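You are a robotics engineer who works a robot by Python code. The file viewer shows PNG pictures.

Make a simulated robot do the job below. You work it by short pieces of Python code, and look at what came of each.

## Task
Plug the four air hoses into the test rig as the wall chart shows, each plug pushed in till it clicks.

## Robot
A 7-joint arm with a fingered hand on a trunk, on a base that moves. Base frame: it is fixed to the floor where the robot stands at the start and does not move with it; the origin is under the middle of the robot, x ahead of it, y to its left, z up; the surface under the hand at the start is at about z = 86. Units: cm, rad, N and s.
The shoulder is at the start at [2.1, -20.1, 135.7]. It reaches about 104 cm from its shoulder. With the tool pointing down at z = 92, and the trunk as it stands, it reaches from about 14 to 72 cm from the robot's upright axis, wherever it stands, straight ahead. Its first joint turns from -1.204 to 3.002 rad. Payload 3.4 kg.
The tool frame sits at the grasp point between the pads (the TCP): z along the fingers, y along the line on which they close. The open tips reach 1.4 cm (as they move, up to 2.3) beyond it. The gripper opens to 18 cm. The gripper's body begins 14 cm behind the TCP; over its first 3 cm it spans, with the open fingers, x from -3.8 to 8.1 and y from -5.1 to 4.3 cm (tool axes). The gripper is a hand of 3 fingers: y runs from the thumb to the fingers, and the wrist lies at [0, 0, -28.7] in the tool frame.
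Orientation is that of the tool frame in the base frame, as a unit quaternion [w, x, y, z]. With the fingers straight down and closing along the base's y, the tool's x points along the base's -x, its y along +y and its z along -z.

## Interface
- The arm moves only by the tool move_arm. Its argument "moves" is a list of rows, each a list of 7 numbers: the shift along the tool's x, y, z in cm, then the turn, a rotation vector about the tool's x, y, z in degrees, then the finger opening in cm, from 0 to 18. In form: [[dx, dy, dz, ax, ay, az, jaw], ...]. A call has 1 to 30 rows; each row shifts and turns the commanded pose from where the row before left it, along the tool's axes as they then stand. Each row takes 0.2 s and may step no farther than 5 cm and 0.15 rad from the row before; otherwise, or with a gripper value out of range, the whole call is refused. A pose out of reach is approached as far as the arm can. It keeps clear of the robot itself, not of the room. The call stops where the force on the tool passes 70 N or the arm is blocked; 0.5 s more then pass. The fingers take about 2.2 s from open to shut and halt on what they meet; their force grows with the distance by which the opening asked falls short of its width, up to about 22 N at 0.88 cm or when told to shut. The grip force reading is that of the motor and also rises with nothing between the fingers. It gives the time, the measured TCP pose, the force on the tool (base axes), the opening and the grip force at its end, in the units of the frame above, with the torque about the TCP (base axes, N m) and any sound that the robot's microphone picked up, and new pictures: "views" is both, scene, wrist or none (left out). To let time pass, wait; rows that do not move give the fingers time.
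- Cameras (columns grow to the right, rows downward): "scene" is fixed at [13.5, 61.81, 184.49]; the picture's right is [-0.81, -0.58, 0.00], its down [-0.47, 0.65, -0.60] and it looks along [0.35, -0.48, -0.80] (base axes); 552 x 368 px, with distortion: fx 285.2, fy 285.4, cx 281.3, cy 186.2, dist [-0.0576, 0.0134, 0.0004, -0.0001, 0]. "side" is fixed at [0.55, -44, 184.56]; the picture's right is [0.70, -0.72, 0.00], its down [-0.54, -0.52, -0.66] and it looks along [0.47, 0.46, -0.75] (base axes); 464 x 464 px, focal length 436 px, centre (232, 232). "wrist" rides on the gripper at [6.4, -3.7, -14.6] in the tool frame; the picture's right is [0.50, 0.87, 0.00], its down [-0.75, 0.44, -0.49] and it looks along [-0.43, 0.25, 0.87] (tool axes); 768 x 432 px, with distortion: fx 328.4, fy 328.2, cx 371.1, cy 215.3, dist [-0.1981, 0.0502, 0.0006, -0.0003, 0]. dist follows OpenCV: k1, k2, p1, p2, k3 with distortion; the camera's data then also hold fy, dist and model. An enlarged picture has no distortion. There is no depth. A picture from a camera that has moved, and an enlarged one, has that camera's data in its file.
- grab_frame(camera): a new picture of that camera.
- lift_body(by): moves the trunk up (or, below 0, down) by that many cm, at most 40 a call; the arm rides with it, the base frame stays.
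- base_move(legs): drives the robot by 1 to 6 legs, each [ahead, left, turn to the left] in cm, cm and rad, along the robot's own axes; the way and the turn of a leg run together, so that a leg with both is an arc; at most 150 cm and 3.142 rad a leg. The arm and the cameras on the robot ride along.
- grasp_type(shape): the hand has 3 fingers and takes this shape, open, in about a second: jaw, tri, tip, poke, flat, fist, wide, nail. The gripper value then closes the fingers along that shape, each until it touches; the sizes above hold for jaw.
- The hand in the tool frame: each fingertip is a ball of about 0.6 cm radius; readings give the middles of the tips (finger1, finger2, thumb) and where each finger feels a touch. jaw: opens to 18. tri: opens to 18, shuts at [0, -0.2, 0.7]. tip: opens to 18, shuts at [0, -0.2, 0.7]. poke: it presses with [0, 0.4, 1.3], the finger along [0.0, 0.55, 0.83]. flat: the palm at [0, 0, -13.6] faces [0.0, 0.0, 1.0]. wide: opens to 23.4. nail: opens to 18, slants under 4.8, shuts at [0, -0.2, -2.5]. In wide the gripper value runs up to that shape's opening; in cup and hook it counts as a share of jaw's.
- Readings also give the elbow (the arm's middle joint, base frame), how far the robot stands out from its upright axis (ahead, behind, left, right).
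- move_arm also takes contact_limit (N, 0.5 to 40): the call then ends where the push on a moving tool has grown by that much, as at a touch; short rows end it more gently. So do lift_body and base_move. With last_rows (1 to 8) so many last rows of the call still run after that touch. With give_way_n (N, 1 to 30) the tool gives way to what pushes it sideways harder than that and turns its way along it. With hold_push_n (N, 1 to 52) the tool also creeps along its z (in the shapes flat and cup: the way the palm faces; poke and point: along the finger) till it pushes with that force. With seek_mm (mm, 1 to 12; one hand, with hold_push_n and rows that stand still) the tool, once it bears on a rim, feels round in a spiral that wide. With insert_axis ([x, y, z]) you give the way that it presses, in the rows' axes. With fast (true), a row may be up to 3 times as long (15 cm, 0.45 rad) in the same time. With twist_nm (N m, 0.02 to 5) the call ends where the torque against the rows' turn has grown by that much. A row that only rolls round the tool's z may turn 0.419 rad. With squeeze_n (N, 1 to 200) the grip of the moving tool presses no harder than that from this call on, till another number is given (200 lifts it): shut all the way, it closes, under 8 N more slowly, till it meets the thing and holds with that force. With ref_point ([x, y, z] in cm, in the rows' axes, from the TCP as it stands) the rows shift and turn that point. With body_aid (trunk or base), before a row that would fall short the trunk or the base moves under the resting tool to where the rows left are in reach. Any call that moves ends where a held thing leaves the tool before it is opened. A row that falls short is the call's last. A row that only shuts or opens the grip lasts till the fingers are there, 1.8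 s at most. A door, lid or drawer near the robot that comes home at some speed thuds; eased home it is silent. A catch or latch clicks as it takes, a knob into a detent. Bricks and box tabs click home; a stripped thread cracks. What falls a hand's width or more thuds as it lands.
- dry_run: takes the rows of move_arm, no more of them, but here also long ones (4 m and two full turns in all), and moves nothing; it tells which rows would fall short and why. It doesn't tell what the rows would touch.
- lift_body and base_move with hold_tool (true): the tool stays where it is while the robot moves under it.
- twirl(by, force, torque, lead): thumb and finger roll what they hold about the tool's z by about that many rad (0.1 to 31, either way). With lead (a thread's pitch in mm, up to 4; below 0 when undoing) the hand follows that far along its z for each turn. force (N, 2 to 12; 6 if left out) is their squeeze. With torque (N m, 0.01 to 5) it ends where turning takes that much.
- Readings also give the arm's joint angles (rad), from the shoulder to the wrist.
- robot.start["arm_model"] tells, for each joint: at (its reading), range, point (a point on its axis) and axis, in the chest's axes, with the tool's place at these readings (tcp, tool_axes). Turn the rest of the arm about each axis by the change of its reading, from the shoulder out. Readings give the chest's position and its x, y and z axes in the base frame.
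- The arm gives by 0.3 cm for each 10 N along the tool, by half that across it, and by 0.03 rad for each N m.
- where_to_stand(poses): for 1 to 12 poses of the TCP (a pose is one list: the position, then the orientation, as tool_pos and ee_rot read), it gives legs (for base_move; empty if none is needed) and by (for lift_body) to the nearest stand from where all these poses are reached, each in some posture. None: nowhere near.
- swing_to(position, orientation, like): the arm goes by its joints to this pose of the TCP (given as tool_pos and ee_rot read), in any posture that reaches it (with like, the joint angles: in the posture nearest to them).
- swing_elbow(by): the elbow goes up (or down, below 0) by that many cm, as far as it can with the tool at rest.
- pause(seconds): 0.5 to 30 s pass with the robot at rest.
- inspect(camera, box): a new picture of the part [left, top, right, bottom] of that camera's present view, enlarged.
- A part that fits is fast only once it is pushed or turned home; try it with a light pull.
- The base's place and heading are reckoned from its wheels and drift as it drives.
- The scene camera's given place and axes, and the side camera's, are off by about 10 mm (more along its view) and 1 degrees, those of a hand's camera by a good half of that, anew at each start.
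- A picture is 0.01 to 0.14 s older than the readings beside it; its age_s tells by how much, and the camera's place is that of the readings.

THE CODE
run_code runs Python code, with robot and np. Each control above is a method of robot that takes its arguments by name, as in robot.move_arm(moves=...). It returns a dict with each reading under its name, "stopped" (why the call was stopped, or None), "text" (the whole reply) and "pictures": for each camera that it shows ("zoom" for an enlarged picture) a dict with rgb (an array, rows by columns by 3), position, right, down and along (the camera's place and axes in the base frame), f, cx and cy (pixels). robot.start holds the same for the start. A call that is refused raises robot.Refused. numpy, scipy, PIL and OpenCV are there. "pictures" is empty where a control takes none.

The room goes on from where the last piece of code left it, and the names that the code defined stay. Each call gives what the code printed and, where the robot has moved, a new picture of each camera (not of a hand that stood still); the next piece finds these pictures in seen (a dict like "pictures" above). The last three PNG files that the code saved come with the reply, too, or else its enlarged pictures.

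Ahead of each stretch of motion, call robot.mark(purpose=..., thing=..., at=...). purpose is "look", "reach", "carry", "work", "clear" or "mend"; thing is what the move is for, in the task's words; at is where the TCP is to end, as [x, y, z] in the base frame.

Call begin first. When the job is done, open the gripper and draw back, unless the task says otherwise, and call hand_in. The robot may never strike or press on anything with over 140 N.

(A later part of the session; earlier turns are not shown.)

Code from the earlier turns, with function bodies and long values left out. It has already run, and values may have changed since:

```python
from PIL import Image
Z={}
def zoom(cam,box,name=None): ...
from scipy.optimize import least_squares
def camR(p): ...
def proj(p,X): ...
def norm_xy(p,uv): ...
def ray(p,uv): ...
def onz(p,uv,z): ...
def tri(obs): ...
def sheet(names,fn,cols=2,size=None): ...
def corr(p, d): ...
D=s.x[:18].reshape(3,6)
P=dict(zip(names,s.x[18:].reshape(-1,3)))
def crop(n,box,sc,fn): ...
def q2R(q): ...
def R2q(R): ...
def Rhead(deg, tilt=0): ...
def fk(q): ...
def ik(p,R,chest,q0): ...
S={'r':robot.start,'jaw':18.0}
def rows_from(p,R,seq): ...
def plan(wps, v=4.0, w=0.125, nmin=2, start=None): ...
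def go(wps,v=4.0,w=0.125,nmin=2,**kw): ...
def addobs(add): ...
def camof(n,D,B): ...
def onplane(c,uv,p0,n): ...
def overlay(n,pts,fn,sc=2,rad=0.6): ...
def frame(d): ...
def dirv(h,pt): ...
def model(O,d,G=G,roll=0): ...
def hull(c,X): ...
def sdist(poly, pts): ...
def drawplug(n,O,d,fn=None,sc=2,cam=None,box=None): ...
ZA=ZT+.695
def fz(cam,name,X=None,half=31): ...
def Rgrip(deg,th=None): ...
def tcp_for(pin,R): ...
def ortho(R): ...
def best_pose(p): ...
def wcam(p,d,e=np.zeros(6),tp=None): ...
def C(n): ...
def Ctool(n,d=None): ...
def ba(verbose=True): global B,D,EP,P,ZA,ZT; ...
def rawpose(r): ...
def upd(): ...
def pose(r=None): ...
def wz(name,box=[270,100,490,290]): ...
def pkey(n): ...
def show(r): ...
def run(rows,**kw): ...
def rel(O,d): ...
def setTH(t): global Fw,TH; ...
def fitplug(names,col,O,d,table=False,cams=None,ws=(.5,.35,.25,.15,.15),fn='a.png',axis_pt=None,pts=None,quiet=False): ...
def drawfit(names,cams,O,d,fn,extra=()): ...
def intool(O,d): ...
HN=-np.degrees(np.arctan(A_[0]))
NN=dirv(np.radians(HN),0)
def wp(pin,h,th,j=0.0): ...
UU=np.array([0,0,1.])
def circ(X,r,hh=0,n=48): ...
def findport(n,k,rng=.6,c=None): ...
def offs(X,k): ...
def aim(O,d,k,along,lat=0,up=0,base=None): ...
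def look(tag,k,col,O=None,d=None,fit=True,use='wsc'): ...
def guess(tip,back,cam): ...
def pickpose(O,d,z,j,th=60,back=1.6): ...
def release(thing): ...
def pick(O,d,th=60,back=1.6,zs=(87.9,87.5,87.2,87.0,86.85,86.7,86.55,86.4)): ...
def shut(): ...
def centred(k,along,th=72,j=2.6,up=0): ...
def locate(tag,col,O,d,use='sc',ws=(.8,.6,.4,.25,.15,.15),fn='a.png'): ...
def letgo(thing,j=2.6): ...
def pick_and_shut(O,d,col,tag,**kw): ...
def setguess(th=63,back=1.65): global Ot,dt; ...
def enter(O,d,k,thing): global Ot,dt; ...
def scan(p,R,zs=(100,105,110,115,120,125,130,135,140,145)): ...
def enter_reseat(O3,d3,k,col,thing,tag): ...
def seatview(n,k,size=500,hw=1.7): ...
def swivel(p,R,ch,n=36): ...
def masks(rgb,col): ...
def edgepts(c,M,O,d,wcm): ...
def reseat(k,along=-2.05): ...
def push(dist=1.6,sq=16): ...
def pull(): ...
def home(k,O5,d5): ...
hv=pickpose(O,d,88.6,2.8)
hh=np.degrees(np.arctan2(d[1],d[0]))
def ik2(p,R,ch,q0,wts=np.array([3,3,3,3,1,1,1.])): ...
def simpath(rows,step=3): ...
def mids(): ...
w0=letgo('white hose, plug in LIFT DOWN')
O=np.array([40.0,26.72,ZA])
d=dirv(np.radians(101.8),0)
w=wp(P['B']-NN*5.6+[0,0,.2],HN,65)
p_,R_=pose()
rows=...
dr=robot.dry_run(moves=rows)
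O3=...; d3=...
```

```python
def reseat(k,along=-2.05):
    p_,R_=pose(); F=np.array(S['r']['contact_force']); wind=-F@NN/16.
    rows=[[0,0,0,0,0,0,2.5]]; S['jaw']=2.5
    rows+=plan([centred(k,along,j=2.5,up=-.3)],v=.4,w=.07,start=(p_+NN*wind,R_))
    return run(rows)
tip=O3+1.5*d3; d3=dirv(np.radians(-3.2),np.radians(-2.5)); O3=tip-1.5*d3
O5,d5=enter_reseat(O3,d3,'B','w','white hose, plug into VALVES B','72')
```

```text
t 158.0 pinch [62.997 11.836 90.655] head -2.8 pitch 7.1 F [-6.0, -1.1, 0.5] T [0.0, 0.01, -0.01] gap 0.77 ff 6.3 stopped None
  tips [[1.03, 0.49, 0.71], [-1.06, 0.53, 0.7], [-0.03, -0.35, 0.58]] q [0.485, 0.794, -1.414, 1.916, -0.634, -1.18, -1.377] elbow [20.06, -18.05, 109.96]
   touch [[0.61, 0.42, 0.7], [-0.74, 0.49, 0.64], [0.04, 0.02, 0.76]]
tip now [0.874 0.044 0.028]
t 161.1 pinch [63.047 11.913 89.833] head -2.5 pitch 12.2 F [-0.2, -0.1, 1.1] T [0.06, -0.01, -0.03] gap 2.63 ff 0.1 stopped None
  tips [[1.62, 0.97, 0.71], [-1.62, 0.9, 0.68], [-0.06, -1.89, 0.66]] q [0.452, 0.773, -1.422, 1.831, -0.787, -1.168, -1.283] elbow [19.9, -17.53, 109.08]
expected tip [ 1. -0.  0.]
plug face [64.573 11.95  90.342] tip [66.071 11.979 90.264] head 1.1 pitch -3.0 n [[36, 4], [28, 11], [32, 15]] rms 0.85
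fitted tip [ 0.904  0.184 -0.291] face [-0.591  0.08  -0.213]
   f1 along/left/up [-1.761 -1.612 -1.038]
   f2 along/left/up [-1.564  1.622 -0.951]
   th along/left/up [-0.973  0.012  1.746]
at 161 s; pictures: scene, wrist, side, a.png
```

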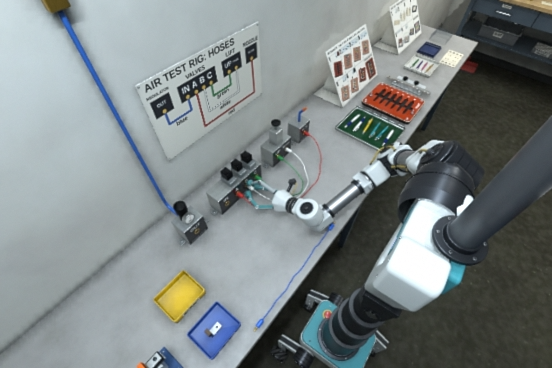

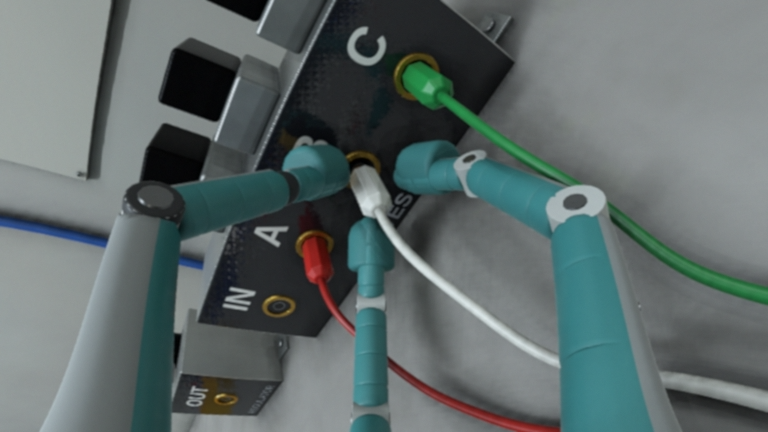

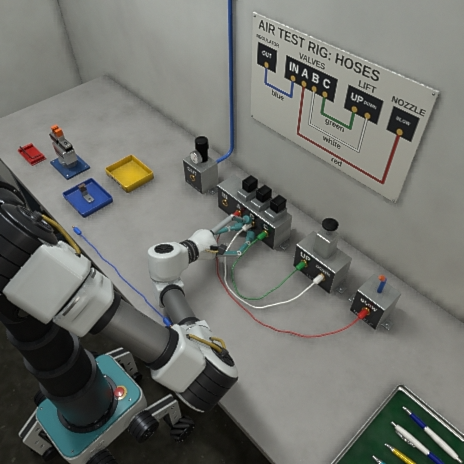

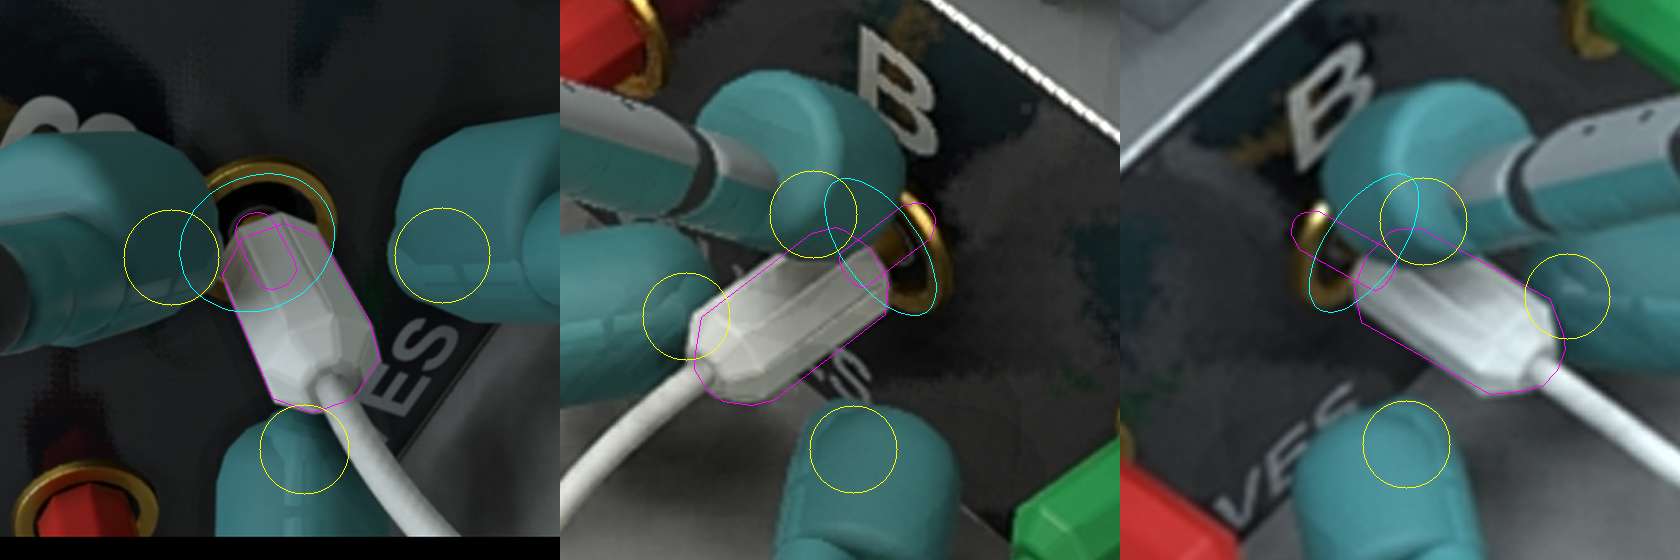

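```python
ok=home('B',O5,d5); print(ok)
O6,d6=look('73','B','w',O=P['B'],d=NN,fit=False)
Image.fromarray(np.hstack([seatview('w67','DOWN'),seatview('w73','B')])).save('b.png')
```

```text
shift [-0.175  0.011  0.026] short 0.5905750618552108
t 162.7 pinch [63.026 11.867 89.86 ] head -2.5 pitch 12.3 F [2.1, -0.2, 1.8] T [-0.02, -0.09, -0.01] gap 1.22 ff 15.9 stopped None
  tips [[0.86, 0.6, 0.68], [-0.81, 0.61, 0.7], [0.02, -1.18, 0.76]] q [0.454, 0.773, -1.422, 1.829, -0.791, -1.168, -1.281] elbow [19.9, -17.53, 109.08]
   mean force [0.4, -0.26, 0.59]
   touch [[0.54, 0.32, 0.58], [-0.57, 0.26, 0.58], [0.03, -0.88, 0.78]]
spread 1.785
t 164.6 pinch [63.886 11.915 89.989] head -2.5 pitch 12.1 F [-17.4, -2.5, 4.3] T [-0.01, -0.06, -0.03] gap 1.35 ff 16.6 stopped None
  tips [[0.81, 0.68, 0.68], [-0.7, 0.69, 0.61], [-0.02, -1.12, 0.6]] q [0.468, 0.763, -1.415, 1.808, -0.768, -1.145, -1.288] elbow [20.2, -17.22, 109.24]
   touch [[0.55, 0.54, 0.58], [-0.52, 0.53, 0.42], [0.11, -0.72, 0.65]]
   heard snap
t 165.7 pinch [63.71  11.813 89.897] head -2.6 pitch 12.3 F [6.2, -1.2, 1.1] T [0.03, -0.04, -0.03] gap 1.3 ff 10.3 stopped None
  tips [[0.93, 0.63, 0.66], [-0.8, 0.64, 0.65], [0.02, -1.23, 0.62]] q [0.456, 0.766, -1.414, 1.819, -0.784, -1.157, -1.286] elbow [19.8, -17.38, 108.87]
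   touch [[0.57, 0.39, 0.61], [-0.51, 0.31, 0.55], [-0.02, -0.94, 0.82]]
True
expected tip [1.5 0.  0. ]
w67 DOWN [-13.999  -5.977   7.165]
w73 B [-13.755  -6.066   7.396]
at 166 s; pictures: scene, wrist, side, a.png, b.png
```

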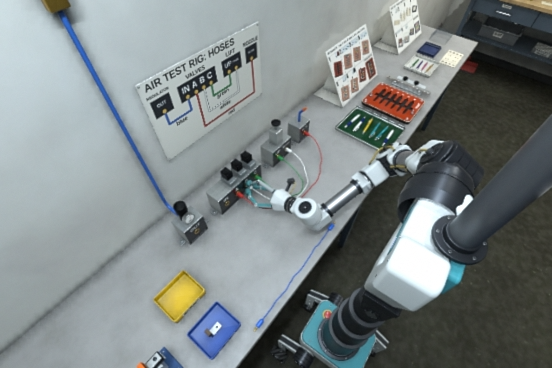

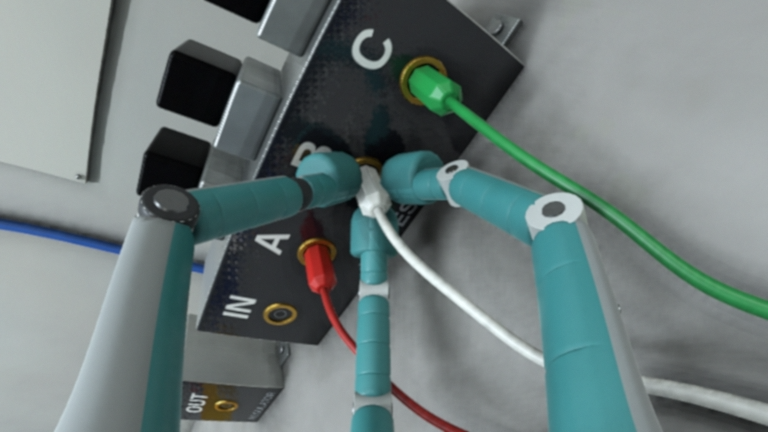

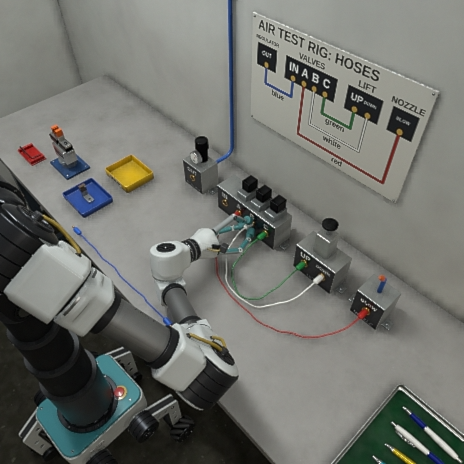

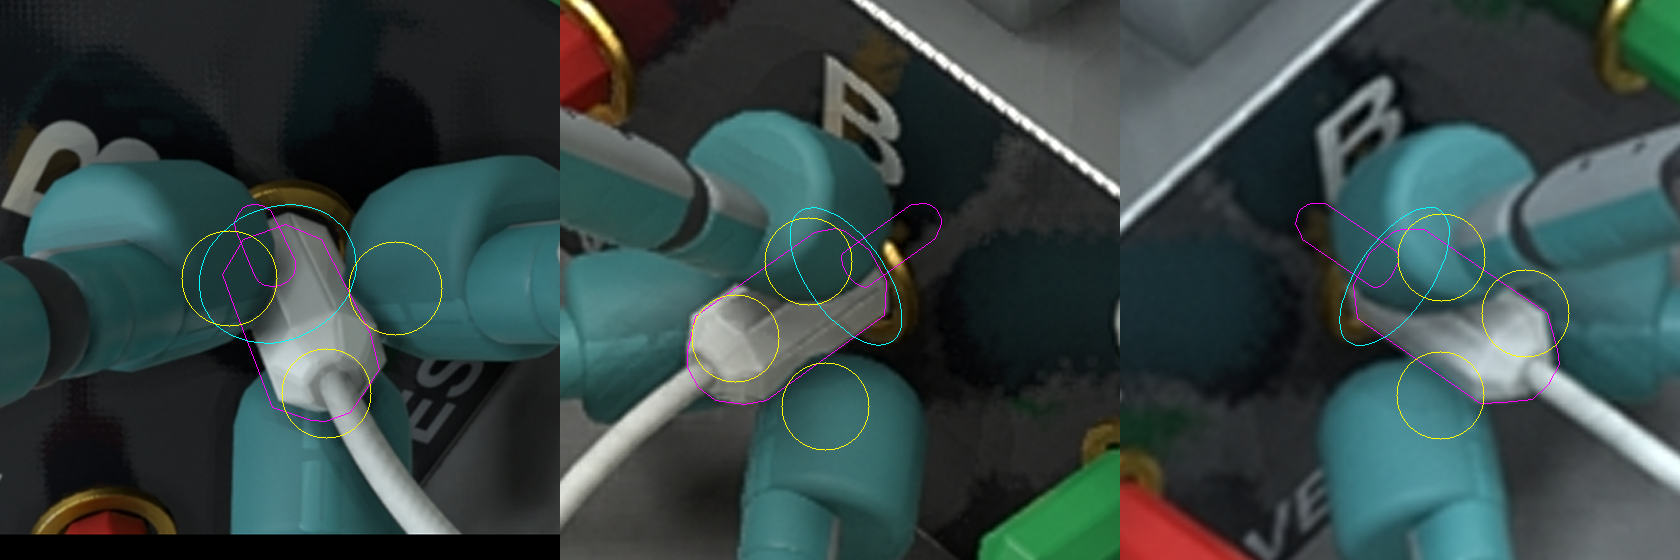

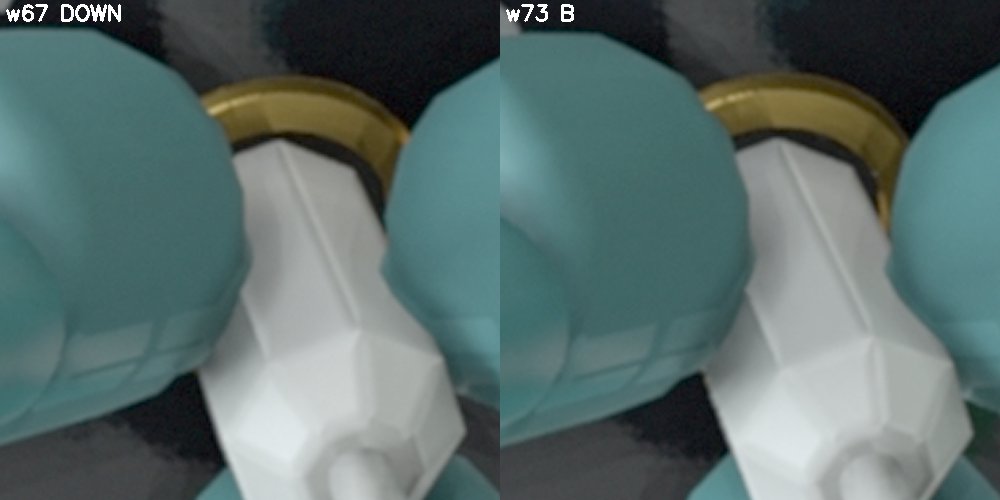

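```python
d=dirv(np.radians(88.6),0); OL,dL=locate('74','b',P['bL']-1.35*d,d,use='sc',fn='b.png')
d=dirv(np.radians(-93),0); O=P['bR']-1.35*d; fz('scene','c75',O); fz('side','s75',O); sheet(['s75','c75'],'a.png'); O[2]=ZA; print(O)
p_,R_=pose(); hv=pickpose(O,d,88.6,2.8); hh=-93
w0=[(p_-NN*1.5+UU*1.3,R_,2.8),(p_-NN*3.5+UU*4.5,R_,2.8)]
cands={'a':[(np.array([52,4,98.]),Rgrip(-35,50),2.8),(np.array([40,2,96.]),Rgrip(-80,48),2.8),(hv[0]+[2,0,2.5],Rgrip(hh,55),2.8)],
'b':[(np.array([50,0,99.]),Rgrip(-30,35),2.8),(np.array([38,2,96.]),Rgrip(-80,35),2.8),(hv[0]+[1.5,0,2.5],Rgrip(hh,52),2.8)]}
for k,m in cands.items():
    S['jaw']=2.8; rows=plan(w0+m+[hv],v=4.0); S['jaw']=0.0
    dr=robot.dry_run(moves=rows+rows_from(hv[0],hv[1],[pickpose(O,d,86.5,2.8)])); print(k,len(rows),dr['text']); simpath(rows)
```

```text
plug face [29.34  50.704 86.812] tip [29.375 52.203 86.811] head 88.6 pitch -0.0 n [[62, 18], [74, 38]] rms 0.52
[28.215  5.068 86.812]
a 19 every row is in reach
fingertips at the last pose, as now bent (base frame): [[27.0, 6.7, 86.5], [28.7, 6.7, 86.5], [27.8, 5.9, 88.1]]
0 [ 0.448  0.784 -1.416  1.852 -0.78  -1.163 -1.286] 0.0 elbow [ 19.329 -17.837 109.672] wrist [ 34.741  13.136 100.232]
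3 [ 0.445  0.79  -1.399  2.139 -0.583 -1.493 -1.434] 0.0 elbow [ 19.23  -18.021 109.799] wrist [ 31.512  15.737 108.374]
6 [ 0.496  0.773 -1.322  2.295 -0.26  -1.865 -1.398] 0.0 elbow [ 20.944 -17.55  110.273] wrist [ 33.12   16.139 114.936]
9 [ 0.048  0.231 -0.707  2.177 -0.712 -1.957 -1.875] 0.0 elbow [10.395  0.257 98.144] wrist [ 34.484  19.547 116.468]
12 [-0.056 -0.095 -0.508  2.054 -1.049 -1.957 -1.873] 0.0 elbow [ 6.795 12.239 97.592] wrist [ 35.895  22.348 115.757]
15 [-0.219 -0.297 -0.47   1.947 -1.33  -1.957 -1.644] 0.0 elbow [ 1.023 19.669 99.665] wrist [ 33.58   27.508 112.042]
18 [-0.365 -0.316 -0.492  1.776 -1.438 -1.951 -1.347] 0.0 elbow [ -4.113  20.451 101.048] wrist [ 29.613  31.75  103.977]
max step 0.2698779464414006
b 21 would fall short: row 15, 16, 18, 19 (row 15: the arm would meet the robot's body; short by 2.1 cm and 0.122 rad; another posture of the arm reaches the last pose; with body_aid the robot looks for a place from which the rows are in reach)
fingertips at the last pose, as now bent (base frame): [[27.0, 6.8, 86.5], [28.7, 6.7, 86.5], [27.8, 5.9, 88.1]]
0 [ 0.448  0.784 -1.416  1.852 -0.78  -1.163 -1.286] 0.0 elbow [ 19.327 -17.84  109.673] wrist [ 34.736  13.136 100.237]
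3 [ 0.452  0.848 -1.384  2.194 -0.513 -1.438 -1.459] 0.0 elbow [ 18.804 -19.675 111.284] wrist [ 31.657  13.91  109.918]
6 [ 0.523  0.994 -1.257  2.433 -0.015 -1.666 -1.439] 0.0 elbow [ 18.736 -23.46  116.166] wrist [ 33.494   9.565 118.774]
9 [ 0.473  0.899 -1.05   2.463  0.256 -1.957 -1.344] 0.8 elbow [ 19.424 -21.292 113.538] wrist [ 35.896  10.101 121.896]
12 [ 1.274  0.866 -1.897  2.463  0.784 -1.957 -0.442] 1.8 elbow [ 31.843 -20.162 127.131] wrist [ 37.155  15.52  120.451]
15 [ 1.388  0.731 -2.014  2.463  1.111 -1.957  0.098] 1.1 elbow [ 35.91  -16.338 129.15 ] wrist [ 36.361  18.957 118.753]
18 [ 1.37   0.28  -2.189  2.3    1.506 -1.957  0.687] 0.0 elbow [ 42.672  -0.94  126.657] wrist [ 30.948  29.584 109.65 ]
20 [ 1.315  0.149 -2.279  2.164  1.572 -1.957  0.729] 0.0 elbow [ 42.735   3.883 124.215] wrist [ 29.616  31.752 103.974]
max step 0.41418923395458984
at 166 s; pictures: scene, wrist, side, b.png, a.png
```

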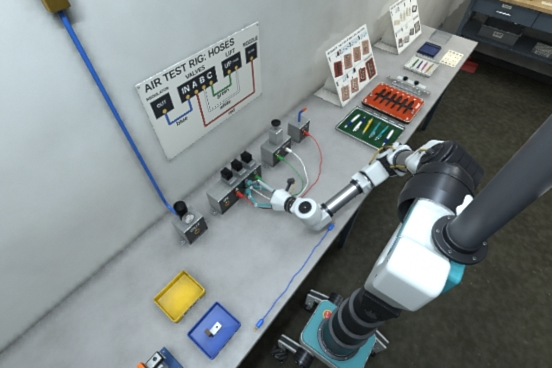

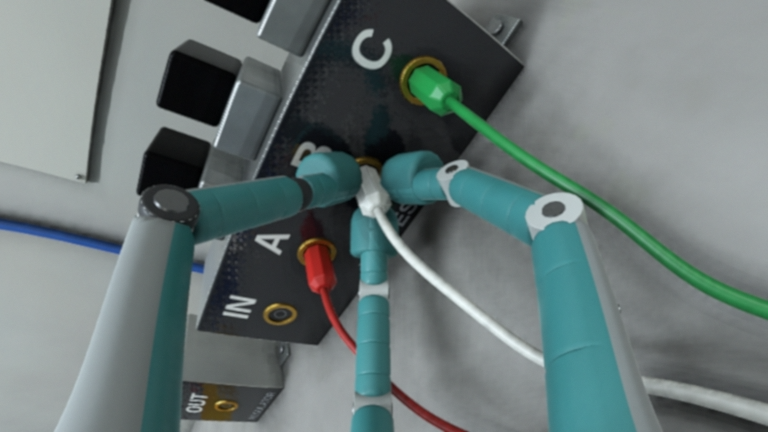

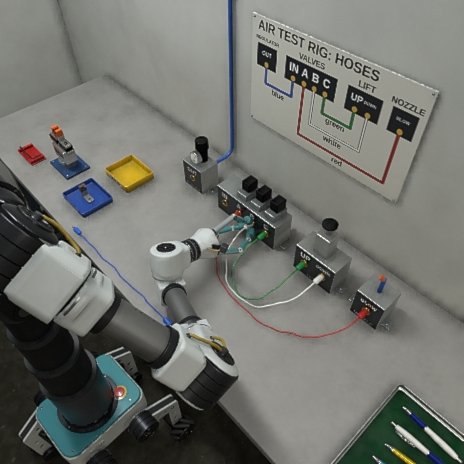

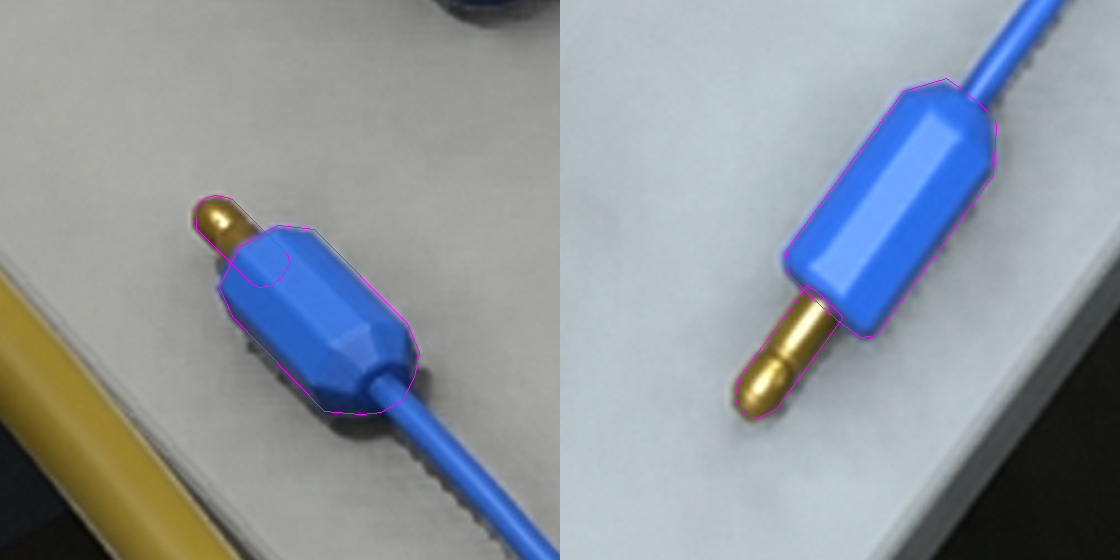

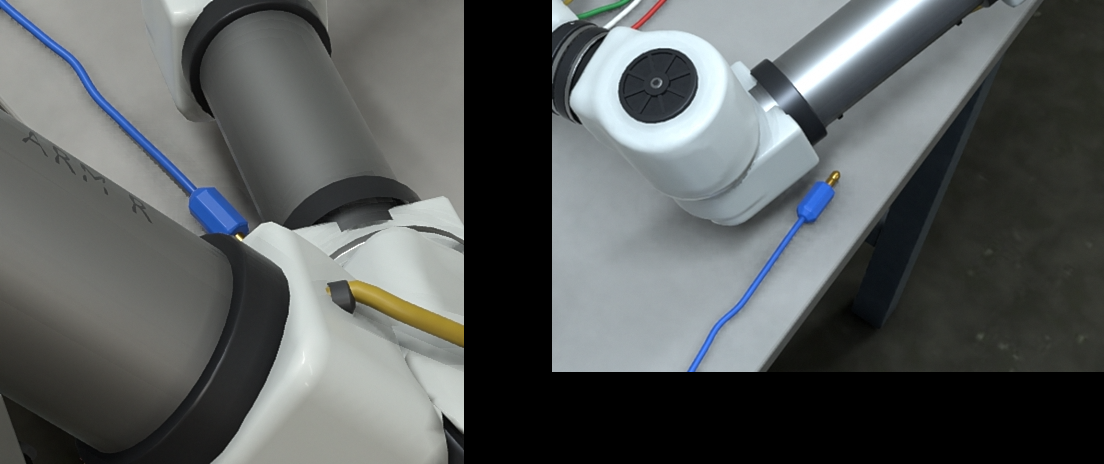

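```python
O,d=fitplug(['s75','c75'],'b',O,d,table=True,fn=None); hv=pickpose(O,d,88.6,2.8); hh=np.degrees(np.arctan2(d[1],d[0]))
w0=letgo('white hose, plug in VALVES B')
m=[(np.array([52,4,98.]),Rgrip(-35,50),2.8),(np.array([40,2,96.]),Rgrip(-80,48),2.8),(hv[0]+[2,0,2.5],Rgrip(hh,55),2.8)]
rows=plan(w0+m+[hv],v=4.0,w=.115)
dr=robot.dry_run(moves=rows+rows_from(hv[0],hv[1],[pickpose(O,d,86.5,2.8)])); print(len(rows),dr['text'])
if 'every row is in reach' in dr:
    robot.mark(purpose='reach',thing='blue hose, first plug',at=[float(x) for x in pickpose(O,d,86.8,2.4)[0]])
    r=run(rows)
    O1,d1=locate('76','b',O,d,use='w',ws=(.6,.5,.35,.25,.15,.15)); rel(O1,d1)
```

```text
plug face [28.272  5.038 86.813] tip [28.229  3.539 86.812] head -91.6 pitch -0.0 n [[43, 0], [61, 25]] rms 0.84
t 168.1 pinch [63.804 11.842 89.876] head -2.5 pitch 12.2 F [-0.2, -0.1, 0.4] T [-0.01, 0.01, -0.03] gap 2.53 ff 0.1 stopped None
  tips [[1.65, 1.0, 0.71], [-1.68, 1.03, 0.73], [0.03, -1.86, 0.69]] q [0.457, 0.768, -1.412, 1.819, -0.778, -1.154, -1.288] elbow [19.8, -17.38, 108.87]
   mean force [0.47, 0.09, 0.48]
20 every row is in reach
fingertips at the last pose, as now bent (base frame): [[26.1, 6.9, 86.1], [29.5, 6.8, 86.1], [27.7, 5.4, 88.6]]
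t 173.7 pinch [27.968  6.602 88.764] head -91.7 pitch -0.1 F [-0.7, -0.2, 0.0] T [-0.01, -0.03, -0.02] gap 2.71 ff 0.0 stopped None
  tips [[1.84, 1.03, 0.84], [-1.82, 0.98, 0.7], [0.02, -1.95, 0.87]] q [1.401, 0.056, -2.365, 2.187, 1.634, -1.838, 0.75] elbow [43.88, 7.18, 126.47]
plug face [28.29   5.309 86.812] tip [28.236  3.81  86.811] head -92.1 pitch -0.0 n [[60, 19]] rms 0.47
   f1 along/left/up [-1.457 -2.211  1.453]
   f2 along/left/up [-1.577  1.449  1.556]
   th along/left/up [ 0.051 -0.374  4.011]
at 174 s; pictures: scene, wrist, side, a.png
```

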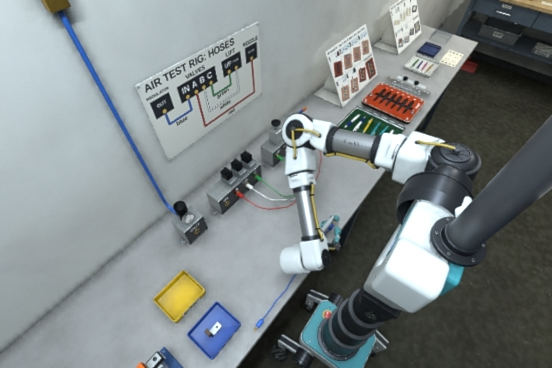

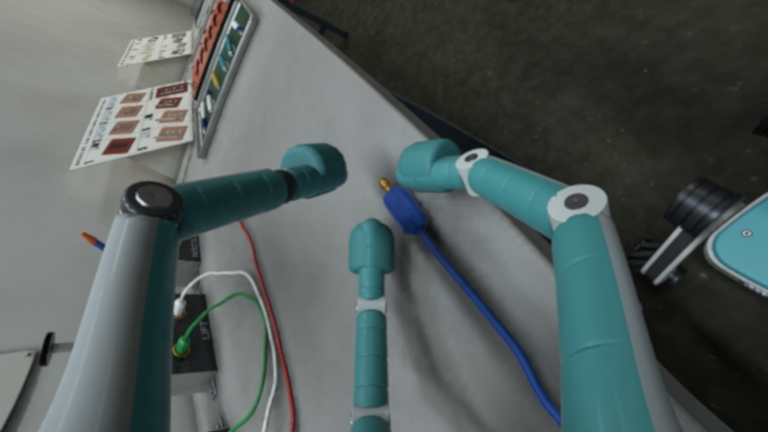

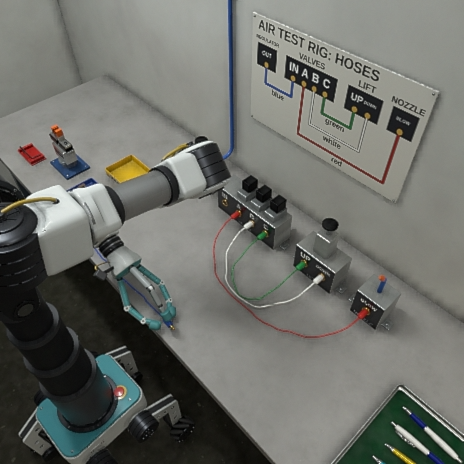

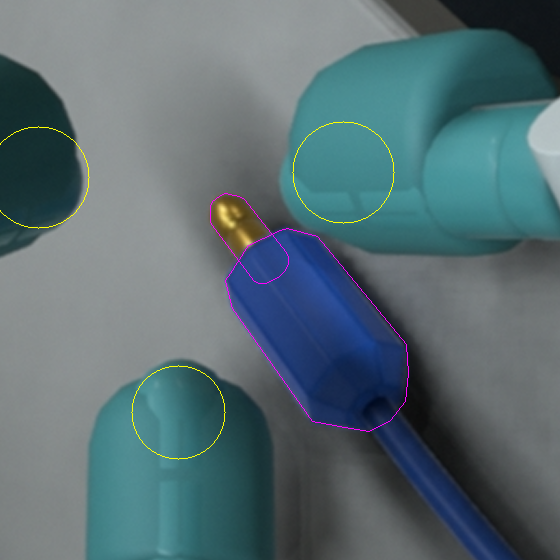

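```python
O=np.array([28.29,5.18,ZA]); d=dirv(np.radians(-92.1),0)
O1,d1,ok=pick_and_shut(O,d,'b','77',zs=(88.05,87.55,87.2,87.0,86.85,86.7,86.55,86.4,86.3))
```

```text
t 175.7 pinch [28.17   6.563 86.977] head -92.2 pitch 0.2 F [-0.1, 1.2, 3.2] T [0.0, 0.01, -0.01] gap 2.37 ff 0.0 stopped stopped in row 8: the force on the tool changed by as much as was asked; the commanded pose now lies on the row's line, as far along as the tool got
  tips [[1.55, 0.8, 0.67], [-1.48, 0.83, 0.64], [0.02, -1.89, 0.7]] q [1.37, 0.045, -2.384, 2.131, 1.607, -1.831, 0.731] elbow [43.38, 7.98, 125.88]
   touch [[2.28, 1.68, 0.77], [-2.18, 1.63, 0.75], None]
plug face [28.15   5.08  86.812] tip [28.117  3.58  86.812] head -91.2 pitch -0.0 n [[53, 16]] rms 0.68
   f1 along/left/up [-1.727 -1.558 -0.059]
   f2 along/left/up [-1.719  1.473 -0.065]
   th along/left/up [-0.342 -0.054  2.264]
t 176.9 pinch [28.144  6.566 86.938] head -92.2 pitch 0.2 F [0.8, -0.6, -0.1] T [-0.03, -0.01, 0.03] gap 0.71 ff 3.6 stopped None
  tips [[1.13, 0.63, 0.77], [-1.12, 0.62, 0.71], [0.01, -0.61, 0.68]] q [1.368, 0.045, -2.386, 2.129, 1.607, -1.829, 0.733] elbow [43.38, 7.98, 125.88]
   mean force [-0.04, 0.18, 0.94]
   touch [[0.71, 0.52, 0.66], [-0.58, 0.67, 0.68], [-0.01, -0.22, 0.88]]
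ok True
at 177 s; pictures: scene, wrist, side, b.png
```

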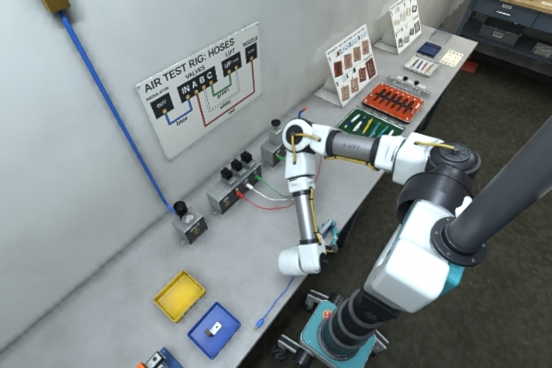

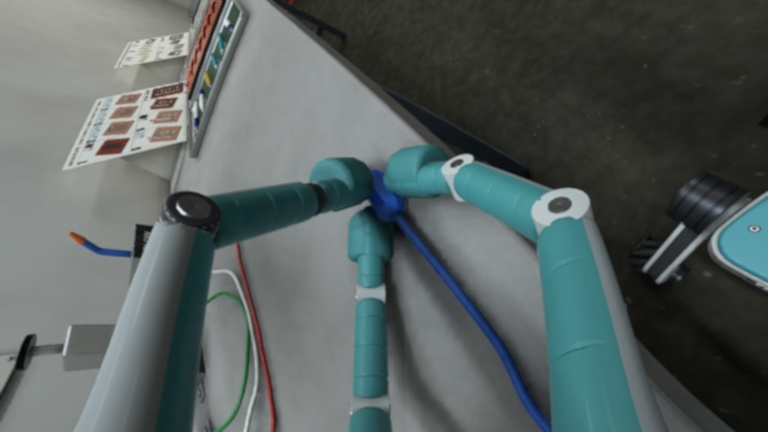

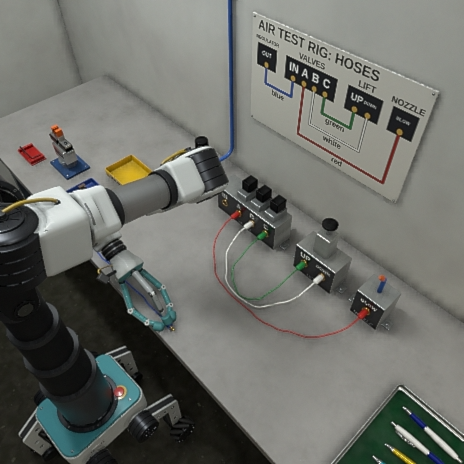

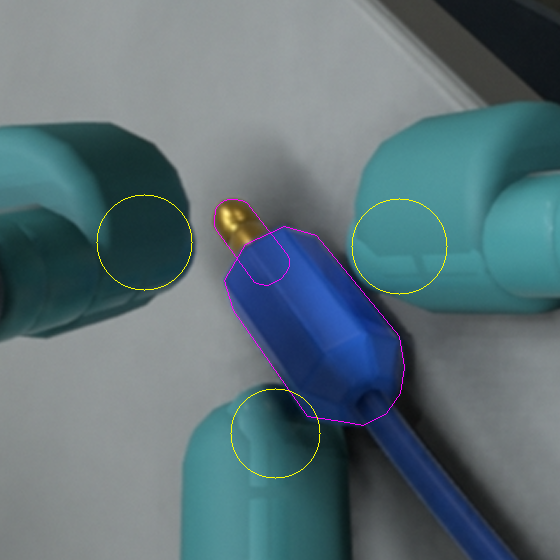

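```python
w=wp(P['IN']-NN*5.6+[0,0,.2],HN,65)
robot.mark(purpose='carry',thing='blue hose, first plug to VALVES IN',at=[float(x) for x in w[0]])
p_,R_=pose()
rows=plan([(p_+[1.2,-.3,2.4],Rgrip(-91,59),0.0),wp([39,6,94],-78,56),wp([50,12,95.5],-44,58),wp([55.5,20,94.5],-16,62),wp(P['IN']-NN*7.4+[0,-.3,1.5],-5,64),w],v=3.0,w=.11)
dr=robot.dry_run(moves=rows); print(len(rows),dr['text'])
if 'every row is in reach' in dr:
    r=run(rows,squeeze_n=6); setguess(65,1.65)
    O3,d3=look('78','IN','b'); print(intool(O3,d3))
```

```text
19 every row is in reach
fingertips at the last pose, as now bent (base frame): [[60.0, 22.4, 90.7], [60.1, 24.7, 90.7], [60.5, 23.6, 91.8]]
t 181.3 pinch [60.052 23.578 90.808] head -2.6 pitch 5.1 F [0.5, -0.6, -0.6] T [0.01, -0.03, 0.01] gap 0.48 ff 5.7 stopped None
  tips [[1.1, 0.61, 0.73], [-1.03, 0.56, 0.63], [0.0, -0.4, 0.56]] q [1.405, 0.264, -2.559, 2.004, -0.028, -1.669, -0.614] elbow [42.95, -1.09, 127.1]
   touch [[0.71, 0.54, 0.66], [-0.71, 0.6, 0.7], [-0.02, -0.04, 0.93]]
expected tip [-2.579 -0.011  0.155]
plug face [61.77  23.505 90.465] tip [63.267 23.428 90.518] head -2.9 pitch 2.0 n [[12, 0], [0, 0], [11, 19]] rms 0.41
fitted tip [-2.432 -0.013 -0.043] face [-3.931 -0.01  -0.096]
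   f1 along/left/up [-1.768 -1.116  0.317]
   f2 along/left/up [-1.847  1.014  0.403]
   th along/left/up [-1.468 -0.012  1.292]
(array([-0.007,  0.086,  2.454]), array([ 0.006, -0.453,  0.891]))
at 181 s; pictures: scene, wrist, side, a.png
```

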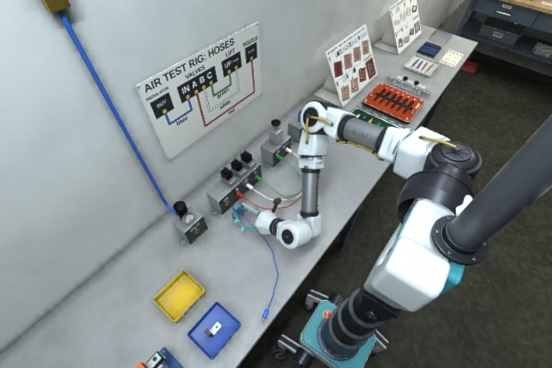

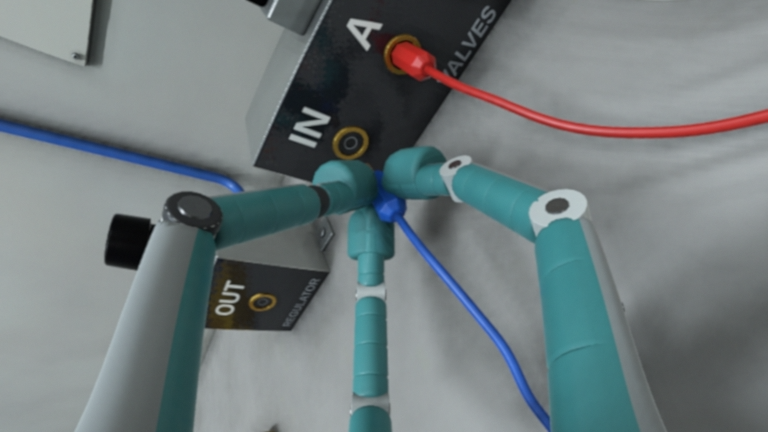

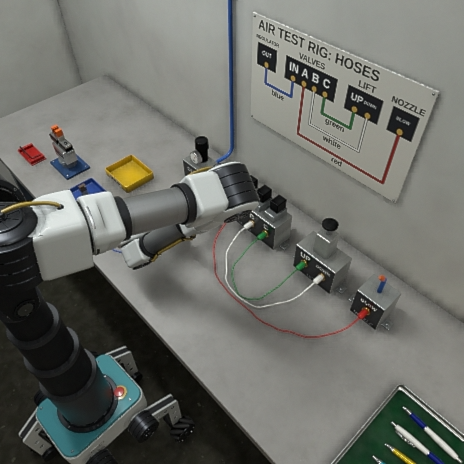

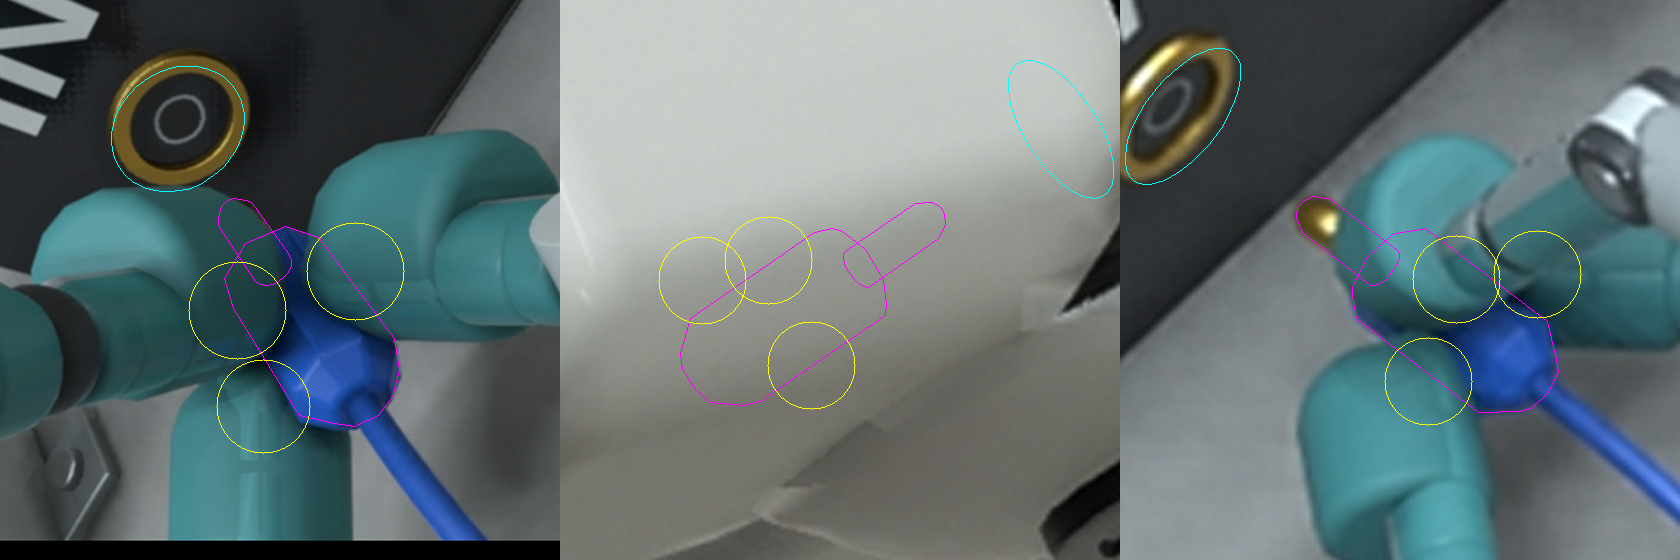

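```python
def refine(tag,k,col,O,d,use='wc'):
    wn='w'+tag; uv,o,sc_=findport(wn,k); print('port in wrist',o,sc_)
    ns=[u+tag for u in use]; Ms=[masks(Z[n]['rgb'],col) for n in ns]; p,R=best_pose(Z[wn])
    ft=np.array(S['r']['fingertips']); tc=np.array(S['r']['touch']); mid=(ft[:2].mean(0)+tc[:2].mean(0))/2
    v=np.r_[O,np.arctan2(d[1],d[0]),np.arcsin(d[2]),0,0,0]
    def cams(v): return [wcam(Z[wn],D[2],np.r_[v[5:8],0,0,0])]+[C(n) for n in ns[1:]]
    for w in (.25,.2,.15):
        E=[edgepts(c,M,v[:3],dirv(v[3],v[4]),w) for c,M in zip(cams(v),Ms)]
        def res(v):
            r=[]; dd=dirv(v[3],v[4]); mm=model(v[:3],dd); cs=cams(v)
            for c,e in zip(cs,E):
                sc=c['f']/np.linalg.norm(v[:3]-c['position'])
                for X,pt in zip(mm,e):
                    if len(pt): r+=list(sdist(hull(c,X),pt)/np.hypot(1.0,0.03*sc)/2)
            r+=list((proj(cs[0],P[k])-uv)/2.)+list(v[5:8]/.09)
            _,a,b=frame(dd); m=p+v[5:8]+R@mid-v[:3]; r+=[(m@a+.03)/.05,(m@b-.08)/.05]
            t=p+v[5:8]+R@ft[2]-v[:3]; r+=[(t@b-1.02)/.08]
            return np.array(r)
        v=least_squares(res,v,loss='soft_l1').x
    O,d=v[:3],dirv(v[3],v[4]); print('tip',offs(O+1.5*d,k),'head',np.degrees(v[3]),'pitch',np.degrees(v[4]),'pose offset',v[5:8])
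    drawfit(ns,cams(v),O,d,'a.png'); return O,d
O4,d4=refine('78','IN','b',O3,d3)
```

```text
port in wrist [ 3.545 -3.886] 39.63172825214448
tip [-2.594  0.089  0.244] head -2.1796643781455307 pitch 3.291492596709899 pose offset [ 0.066  0.134 -0.009]
at 181 s; pictures: a.png
```

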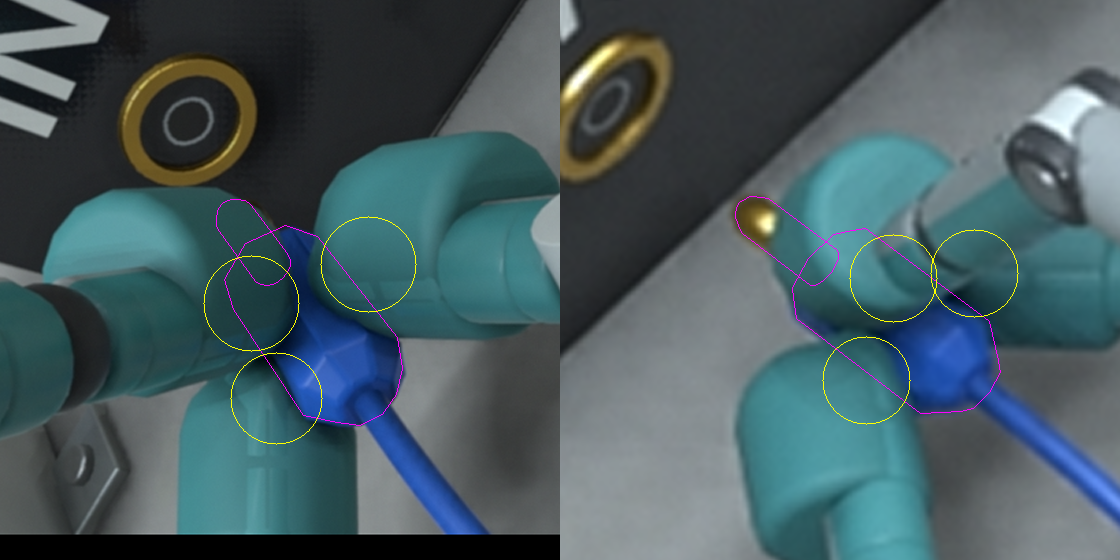

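```python
print(O3,d3,O4,d4)
print(pose())
```

```text
[61.77  23.505 90.465] [ 0.998 -0.051  0.035] [61.614 23.595 90.719] [ 0.998 -0.038  0.057]
(array([59.583, 23.602, 91.578]), array([[-0.046, -0.421,  0.906],
       [-0.999,  0.017, -0.043],
       [ 0.002, -0.907, -0.421]]))
at 181 s; pictures: none, as the robot has not moved
```

```python
Ob=(2*O4+O3)/3; db=dirv(np.radians(-2.5),np.radians(2.5))
print(offs(Ob+1.5*db,'IN'))
O5,d5=enter_reseat(Ob,db,'IN','b','blue hose, plug into VALVES IN','79')
print(S['r']['text'][:900])
```

```text
[-2.539  0.054  0.138]
t 183.9 pinch [63.694 23.477 90.878] head -2.8 pitch 2.4 F [-5.7, 0.3, 0.8] T [-0.02, 0.06, 0.01] gap 0.48 ff 5.4 stopped None
  tips [[1.13, 0.74, 0.73], [-1.01, 0.62, 0.79], [-0.03, -0.28, 0.63]] q [1.241, 0.438, -2.26, 1.923, -0.126, -1.529, -0.913] elbow [39.77, -7.06, 121.96]
   touch [[0.7, 0.56, 0.66], [-0.63, 0.52, 0.71], [-0.01, 0.1, 0.93]]
tip now [1.095 0.122 0.065]
t 187.4 pinch [63.558 23.244 89.58 ] head -3.1 pitch 12.1 F [-0.4, 0.0, 0.5] T [-0.02, 0.04, 0.03] gap 2.41 ff 0.1 stopped None
  tips [[1.67, 0.88, 0.74], [-1.7, 0.91, 0.78], [0.07, -1.82, 0.81]] q [1.047, 0.442, -2.18, 1.778, -0.394, -1.585, -0.934] elbow [36.3, -6.75, 115.99]
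expected tip [1. 0. 0.]
plug face [65.345 23.298 90.501] tip [66.83  23.133 90.639] head -6.4 pitch 5.3 n [[47, 0], [20, 3], [26, 0]] rms 1.09
fitted tip [ 1.141 -0.132  0.077] face [-0.35 -0.04 -0.06]
   f1 along/left/up [-1.91  -1.927 -1.113]
   f2 along/left/up [-2.077  1.44  -1.13 ]
   th along/left/up [-0.877 -0.283  1.355]
time_s: 187.4
tool_pos: [62.93, 23.22, 90.3]
ee_rot: [0.406, -0.555, 0.587, -0.426]
contact_force: [-0.4, 0.0, 0.5]
torque: [-0.02, 0.04, 0.03]
finger_gap: 2.41
finger_force: 0.1
shape: jaw
fingertips: [[1.67, 0.88, 0.74], [-1.7, 0.91, 0.78], [0.07, -1.82, 0.81]]
joint angles: [1.047, 0.442, -2.18, 1.778, -0.394, -1.585, -0.934]
elbow: [36.3, -6.75, 115.99]
joints allow a turn about the tool's z of: [5.061, -2.269]
trunk travel left (down, up): [-46.2, 8.0]
robot x, y, heading: [4.09, 27.21, 0.006]
stands out: [61.1, 26.5, 26.1, 42.5]
chest position: [4.58, 26.73, 135.55]
chest axes: [[1.0, 0.005, -0.0058], [-0.0049, 1.0, 0.0032], [0.0059, -0.0031, 1.0]]
at 187 s; pictures: scene, wrist, side, a.png
```

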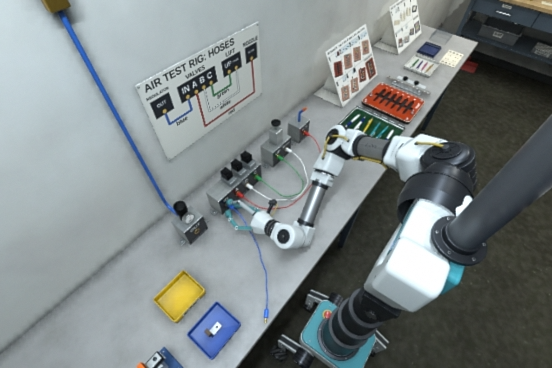

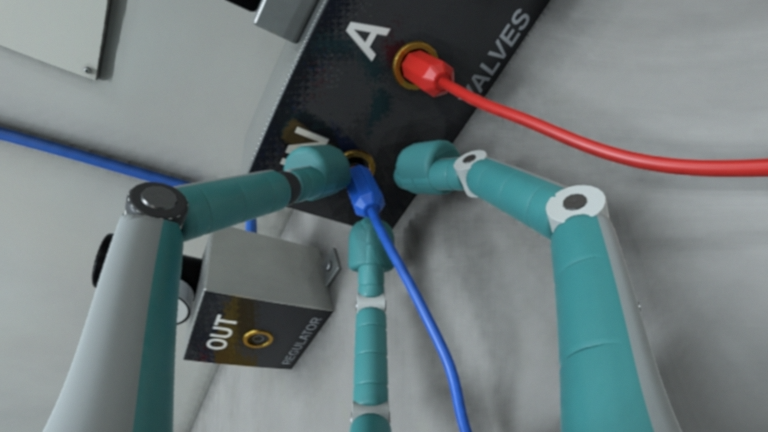

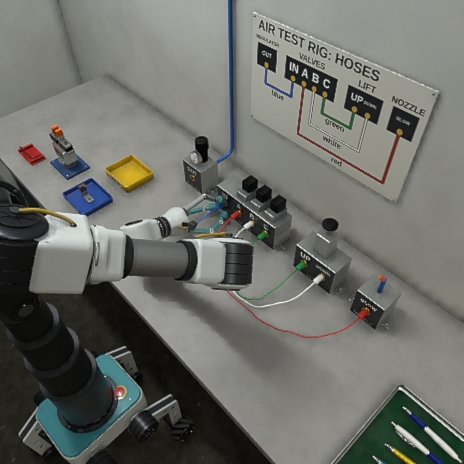

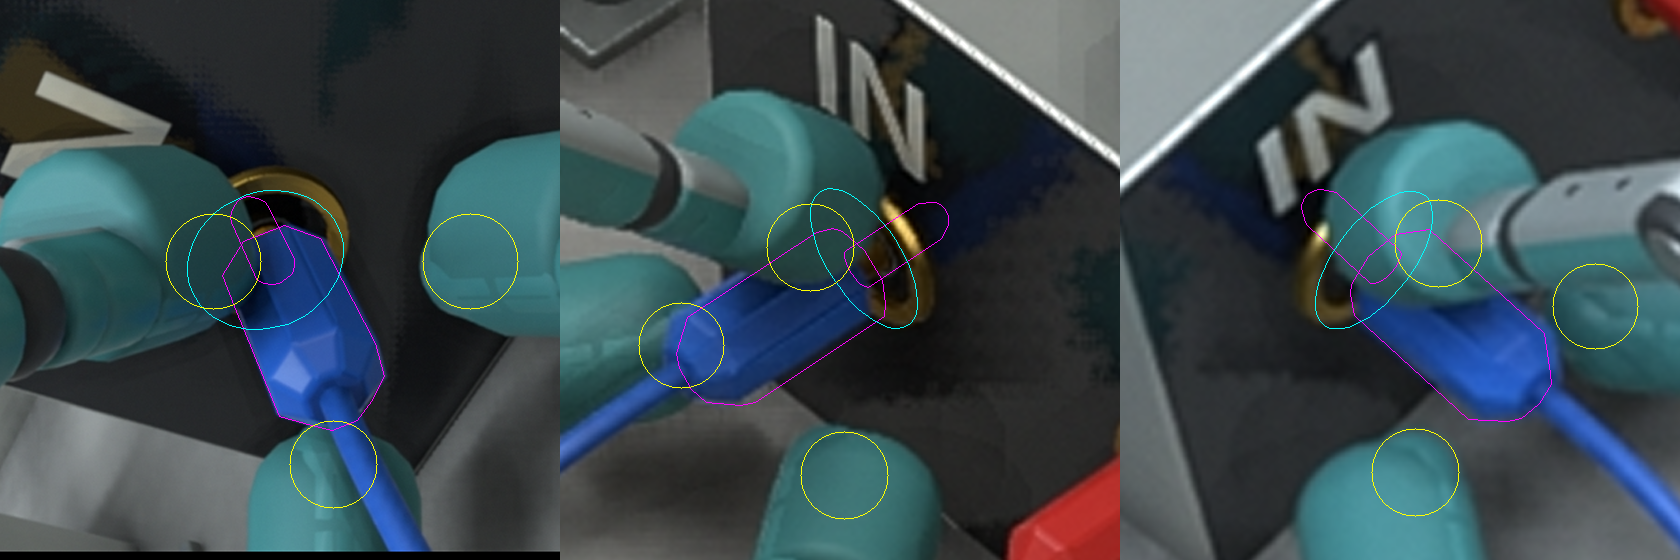

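```python
ok=home('IN',O5,d5); print(ok)
look('80','IN','b',O=P['IN'],d=NN,fit=False)
```

```text
shift [0.099 0.237 0.211] short 0.45
t 188.8 pinch [63.701 23.628 89.863] head -3.1 pitch 12.3 F [1.8, 0.2, 1.1] T [0.02, -0.09, 0.03] gap 1.38 ff 16.5 stopped None
  tips [[0.99, 0.59, 0.63], [-0.68, 0.56, 0.7], [0.0, -1.17, 0.61]] q [1.051, 0.436, -2.176, 1.777, -0.391, -1.587, -0.939] elbow [36.75, -6.38, 116.25]
   touch [[0.69, 0.46, 0.54], [-0.5, 0.16, 0.57], [-0.09, -0.87, 0.74]]
spread 1.7449999999999999
t 190.5 pinch [64.607 23.559 89.893] head -3.0 pitch 12.0 F [-14.8, -2.2, 1.0] T [-0.02, -0.04, -0.06] gap 1.5 ff 17.1 stopped None
  tips [[1.01, 0.72, 0.64], [-0.56, 0.53, 0.58], [-0.01, -1.09, 0.46]] q [1.058, 0.435, -2.166, 1.759, -0.379, -1.557, -0.944] elbow [36.8, -6.63, 115.99]
   touch [[0.64, 0.59, 0.48], [-0.47, 0.26, 0.61], [0.02, -0.76, 0.58]]
   heard snap
t 191.6 pinch [64.283 23.481 89.845] head -3.1 pitch 12.4 F [4.7, -0.3, -0.1] T [0.0, -0.04, 0.02] gap 1.36 ff 10.1 stopped None
  tips [[1.04, 0.49, 0.57], [-0.66, 0.36, 0.73], [-0.07, -1.29, 0.69]] q [1.049, 0.436, -2.168, 1.765, -0.393, -1.576, -0.944] elbow [36.82, -6.67, 115.81]
   touch [[0.59, 0.17, 0.62], [-0.52, 0.05, 0.56], [0.05, -0.97, 0.75]]
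True
expected tip [1.5 0.  0. ]
at 192 s; pictures: scene, wrist, side, a.png
```

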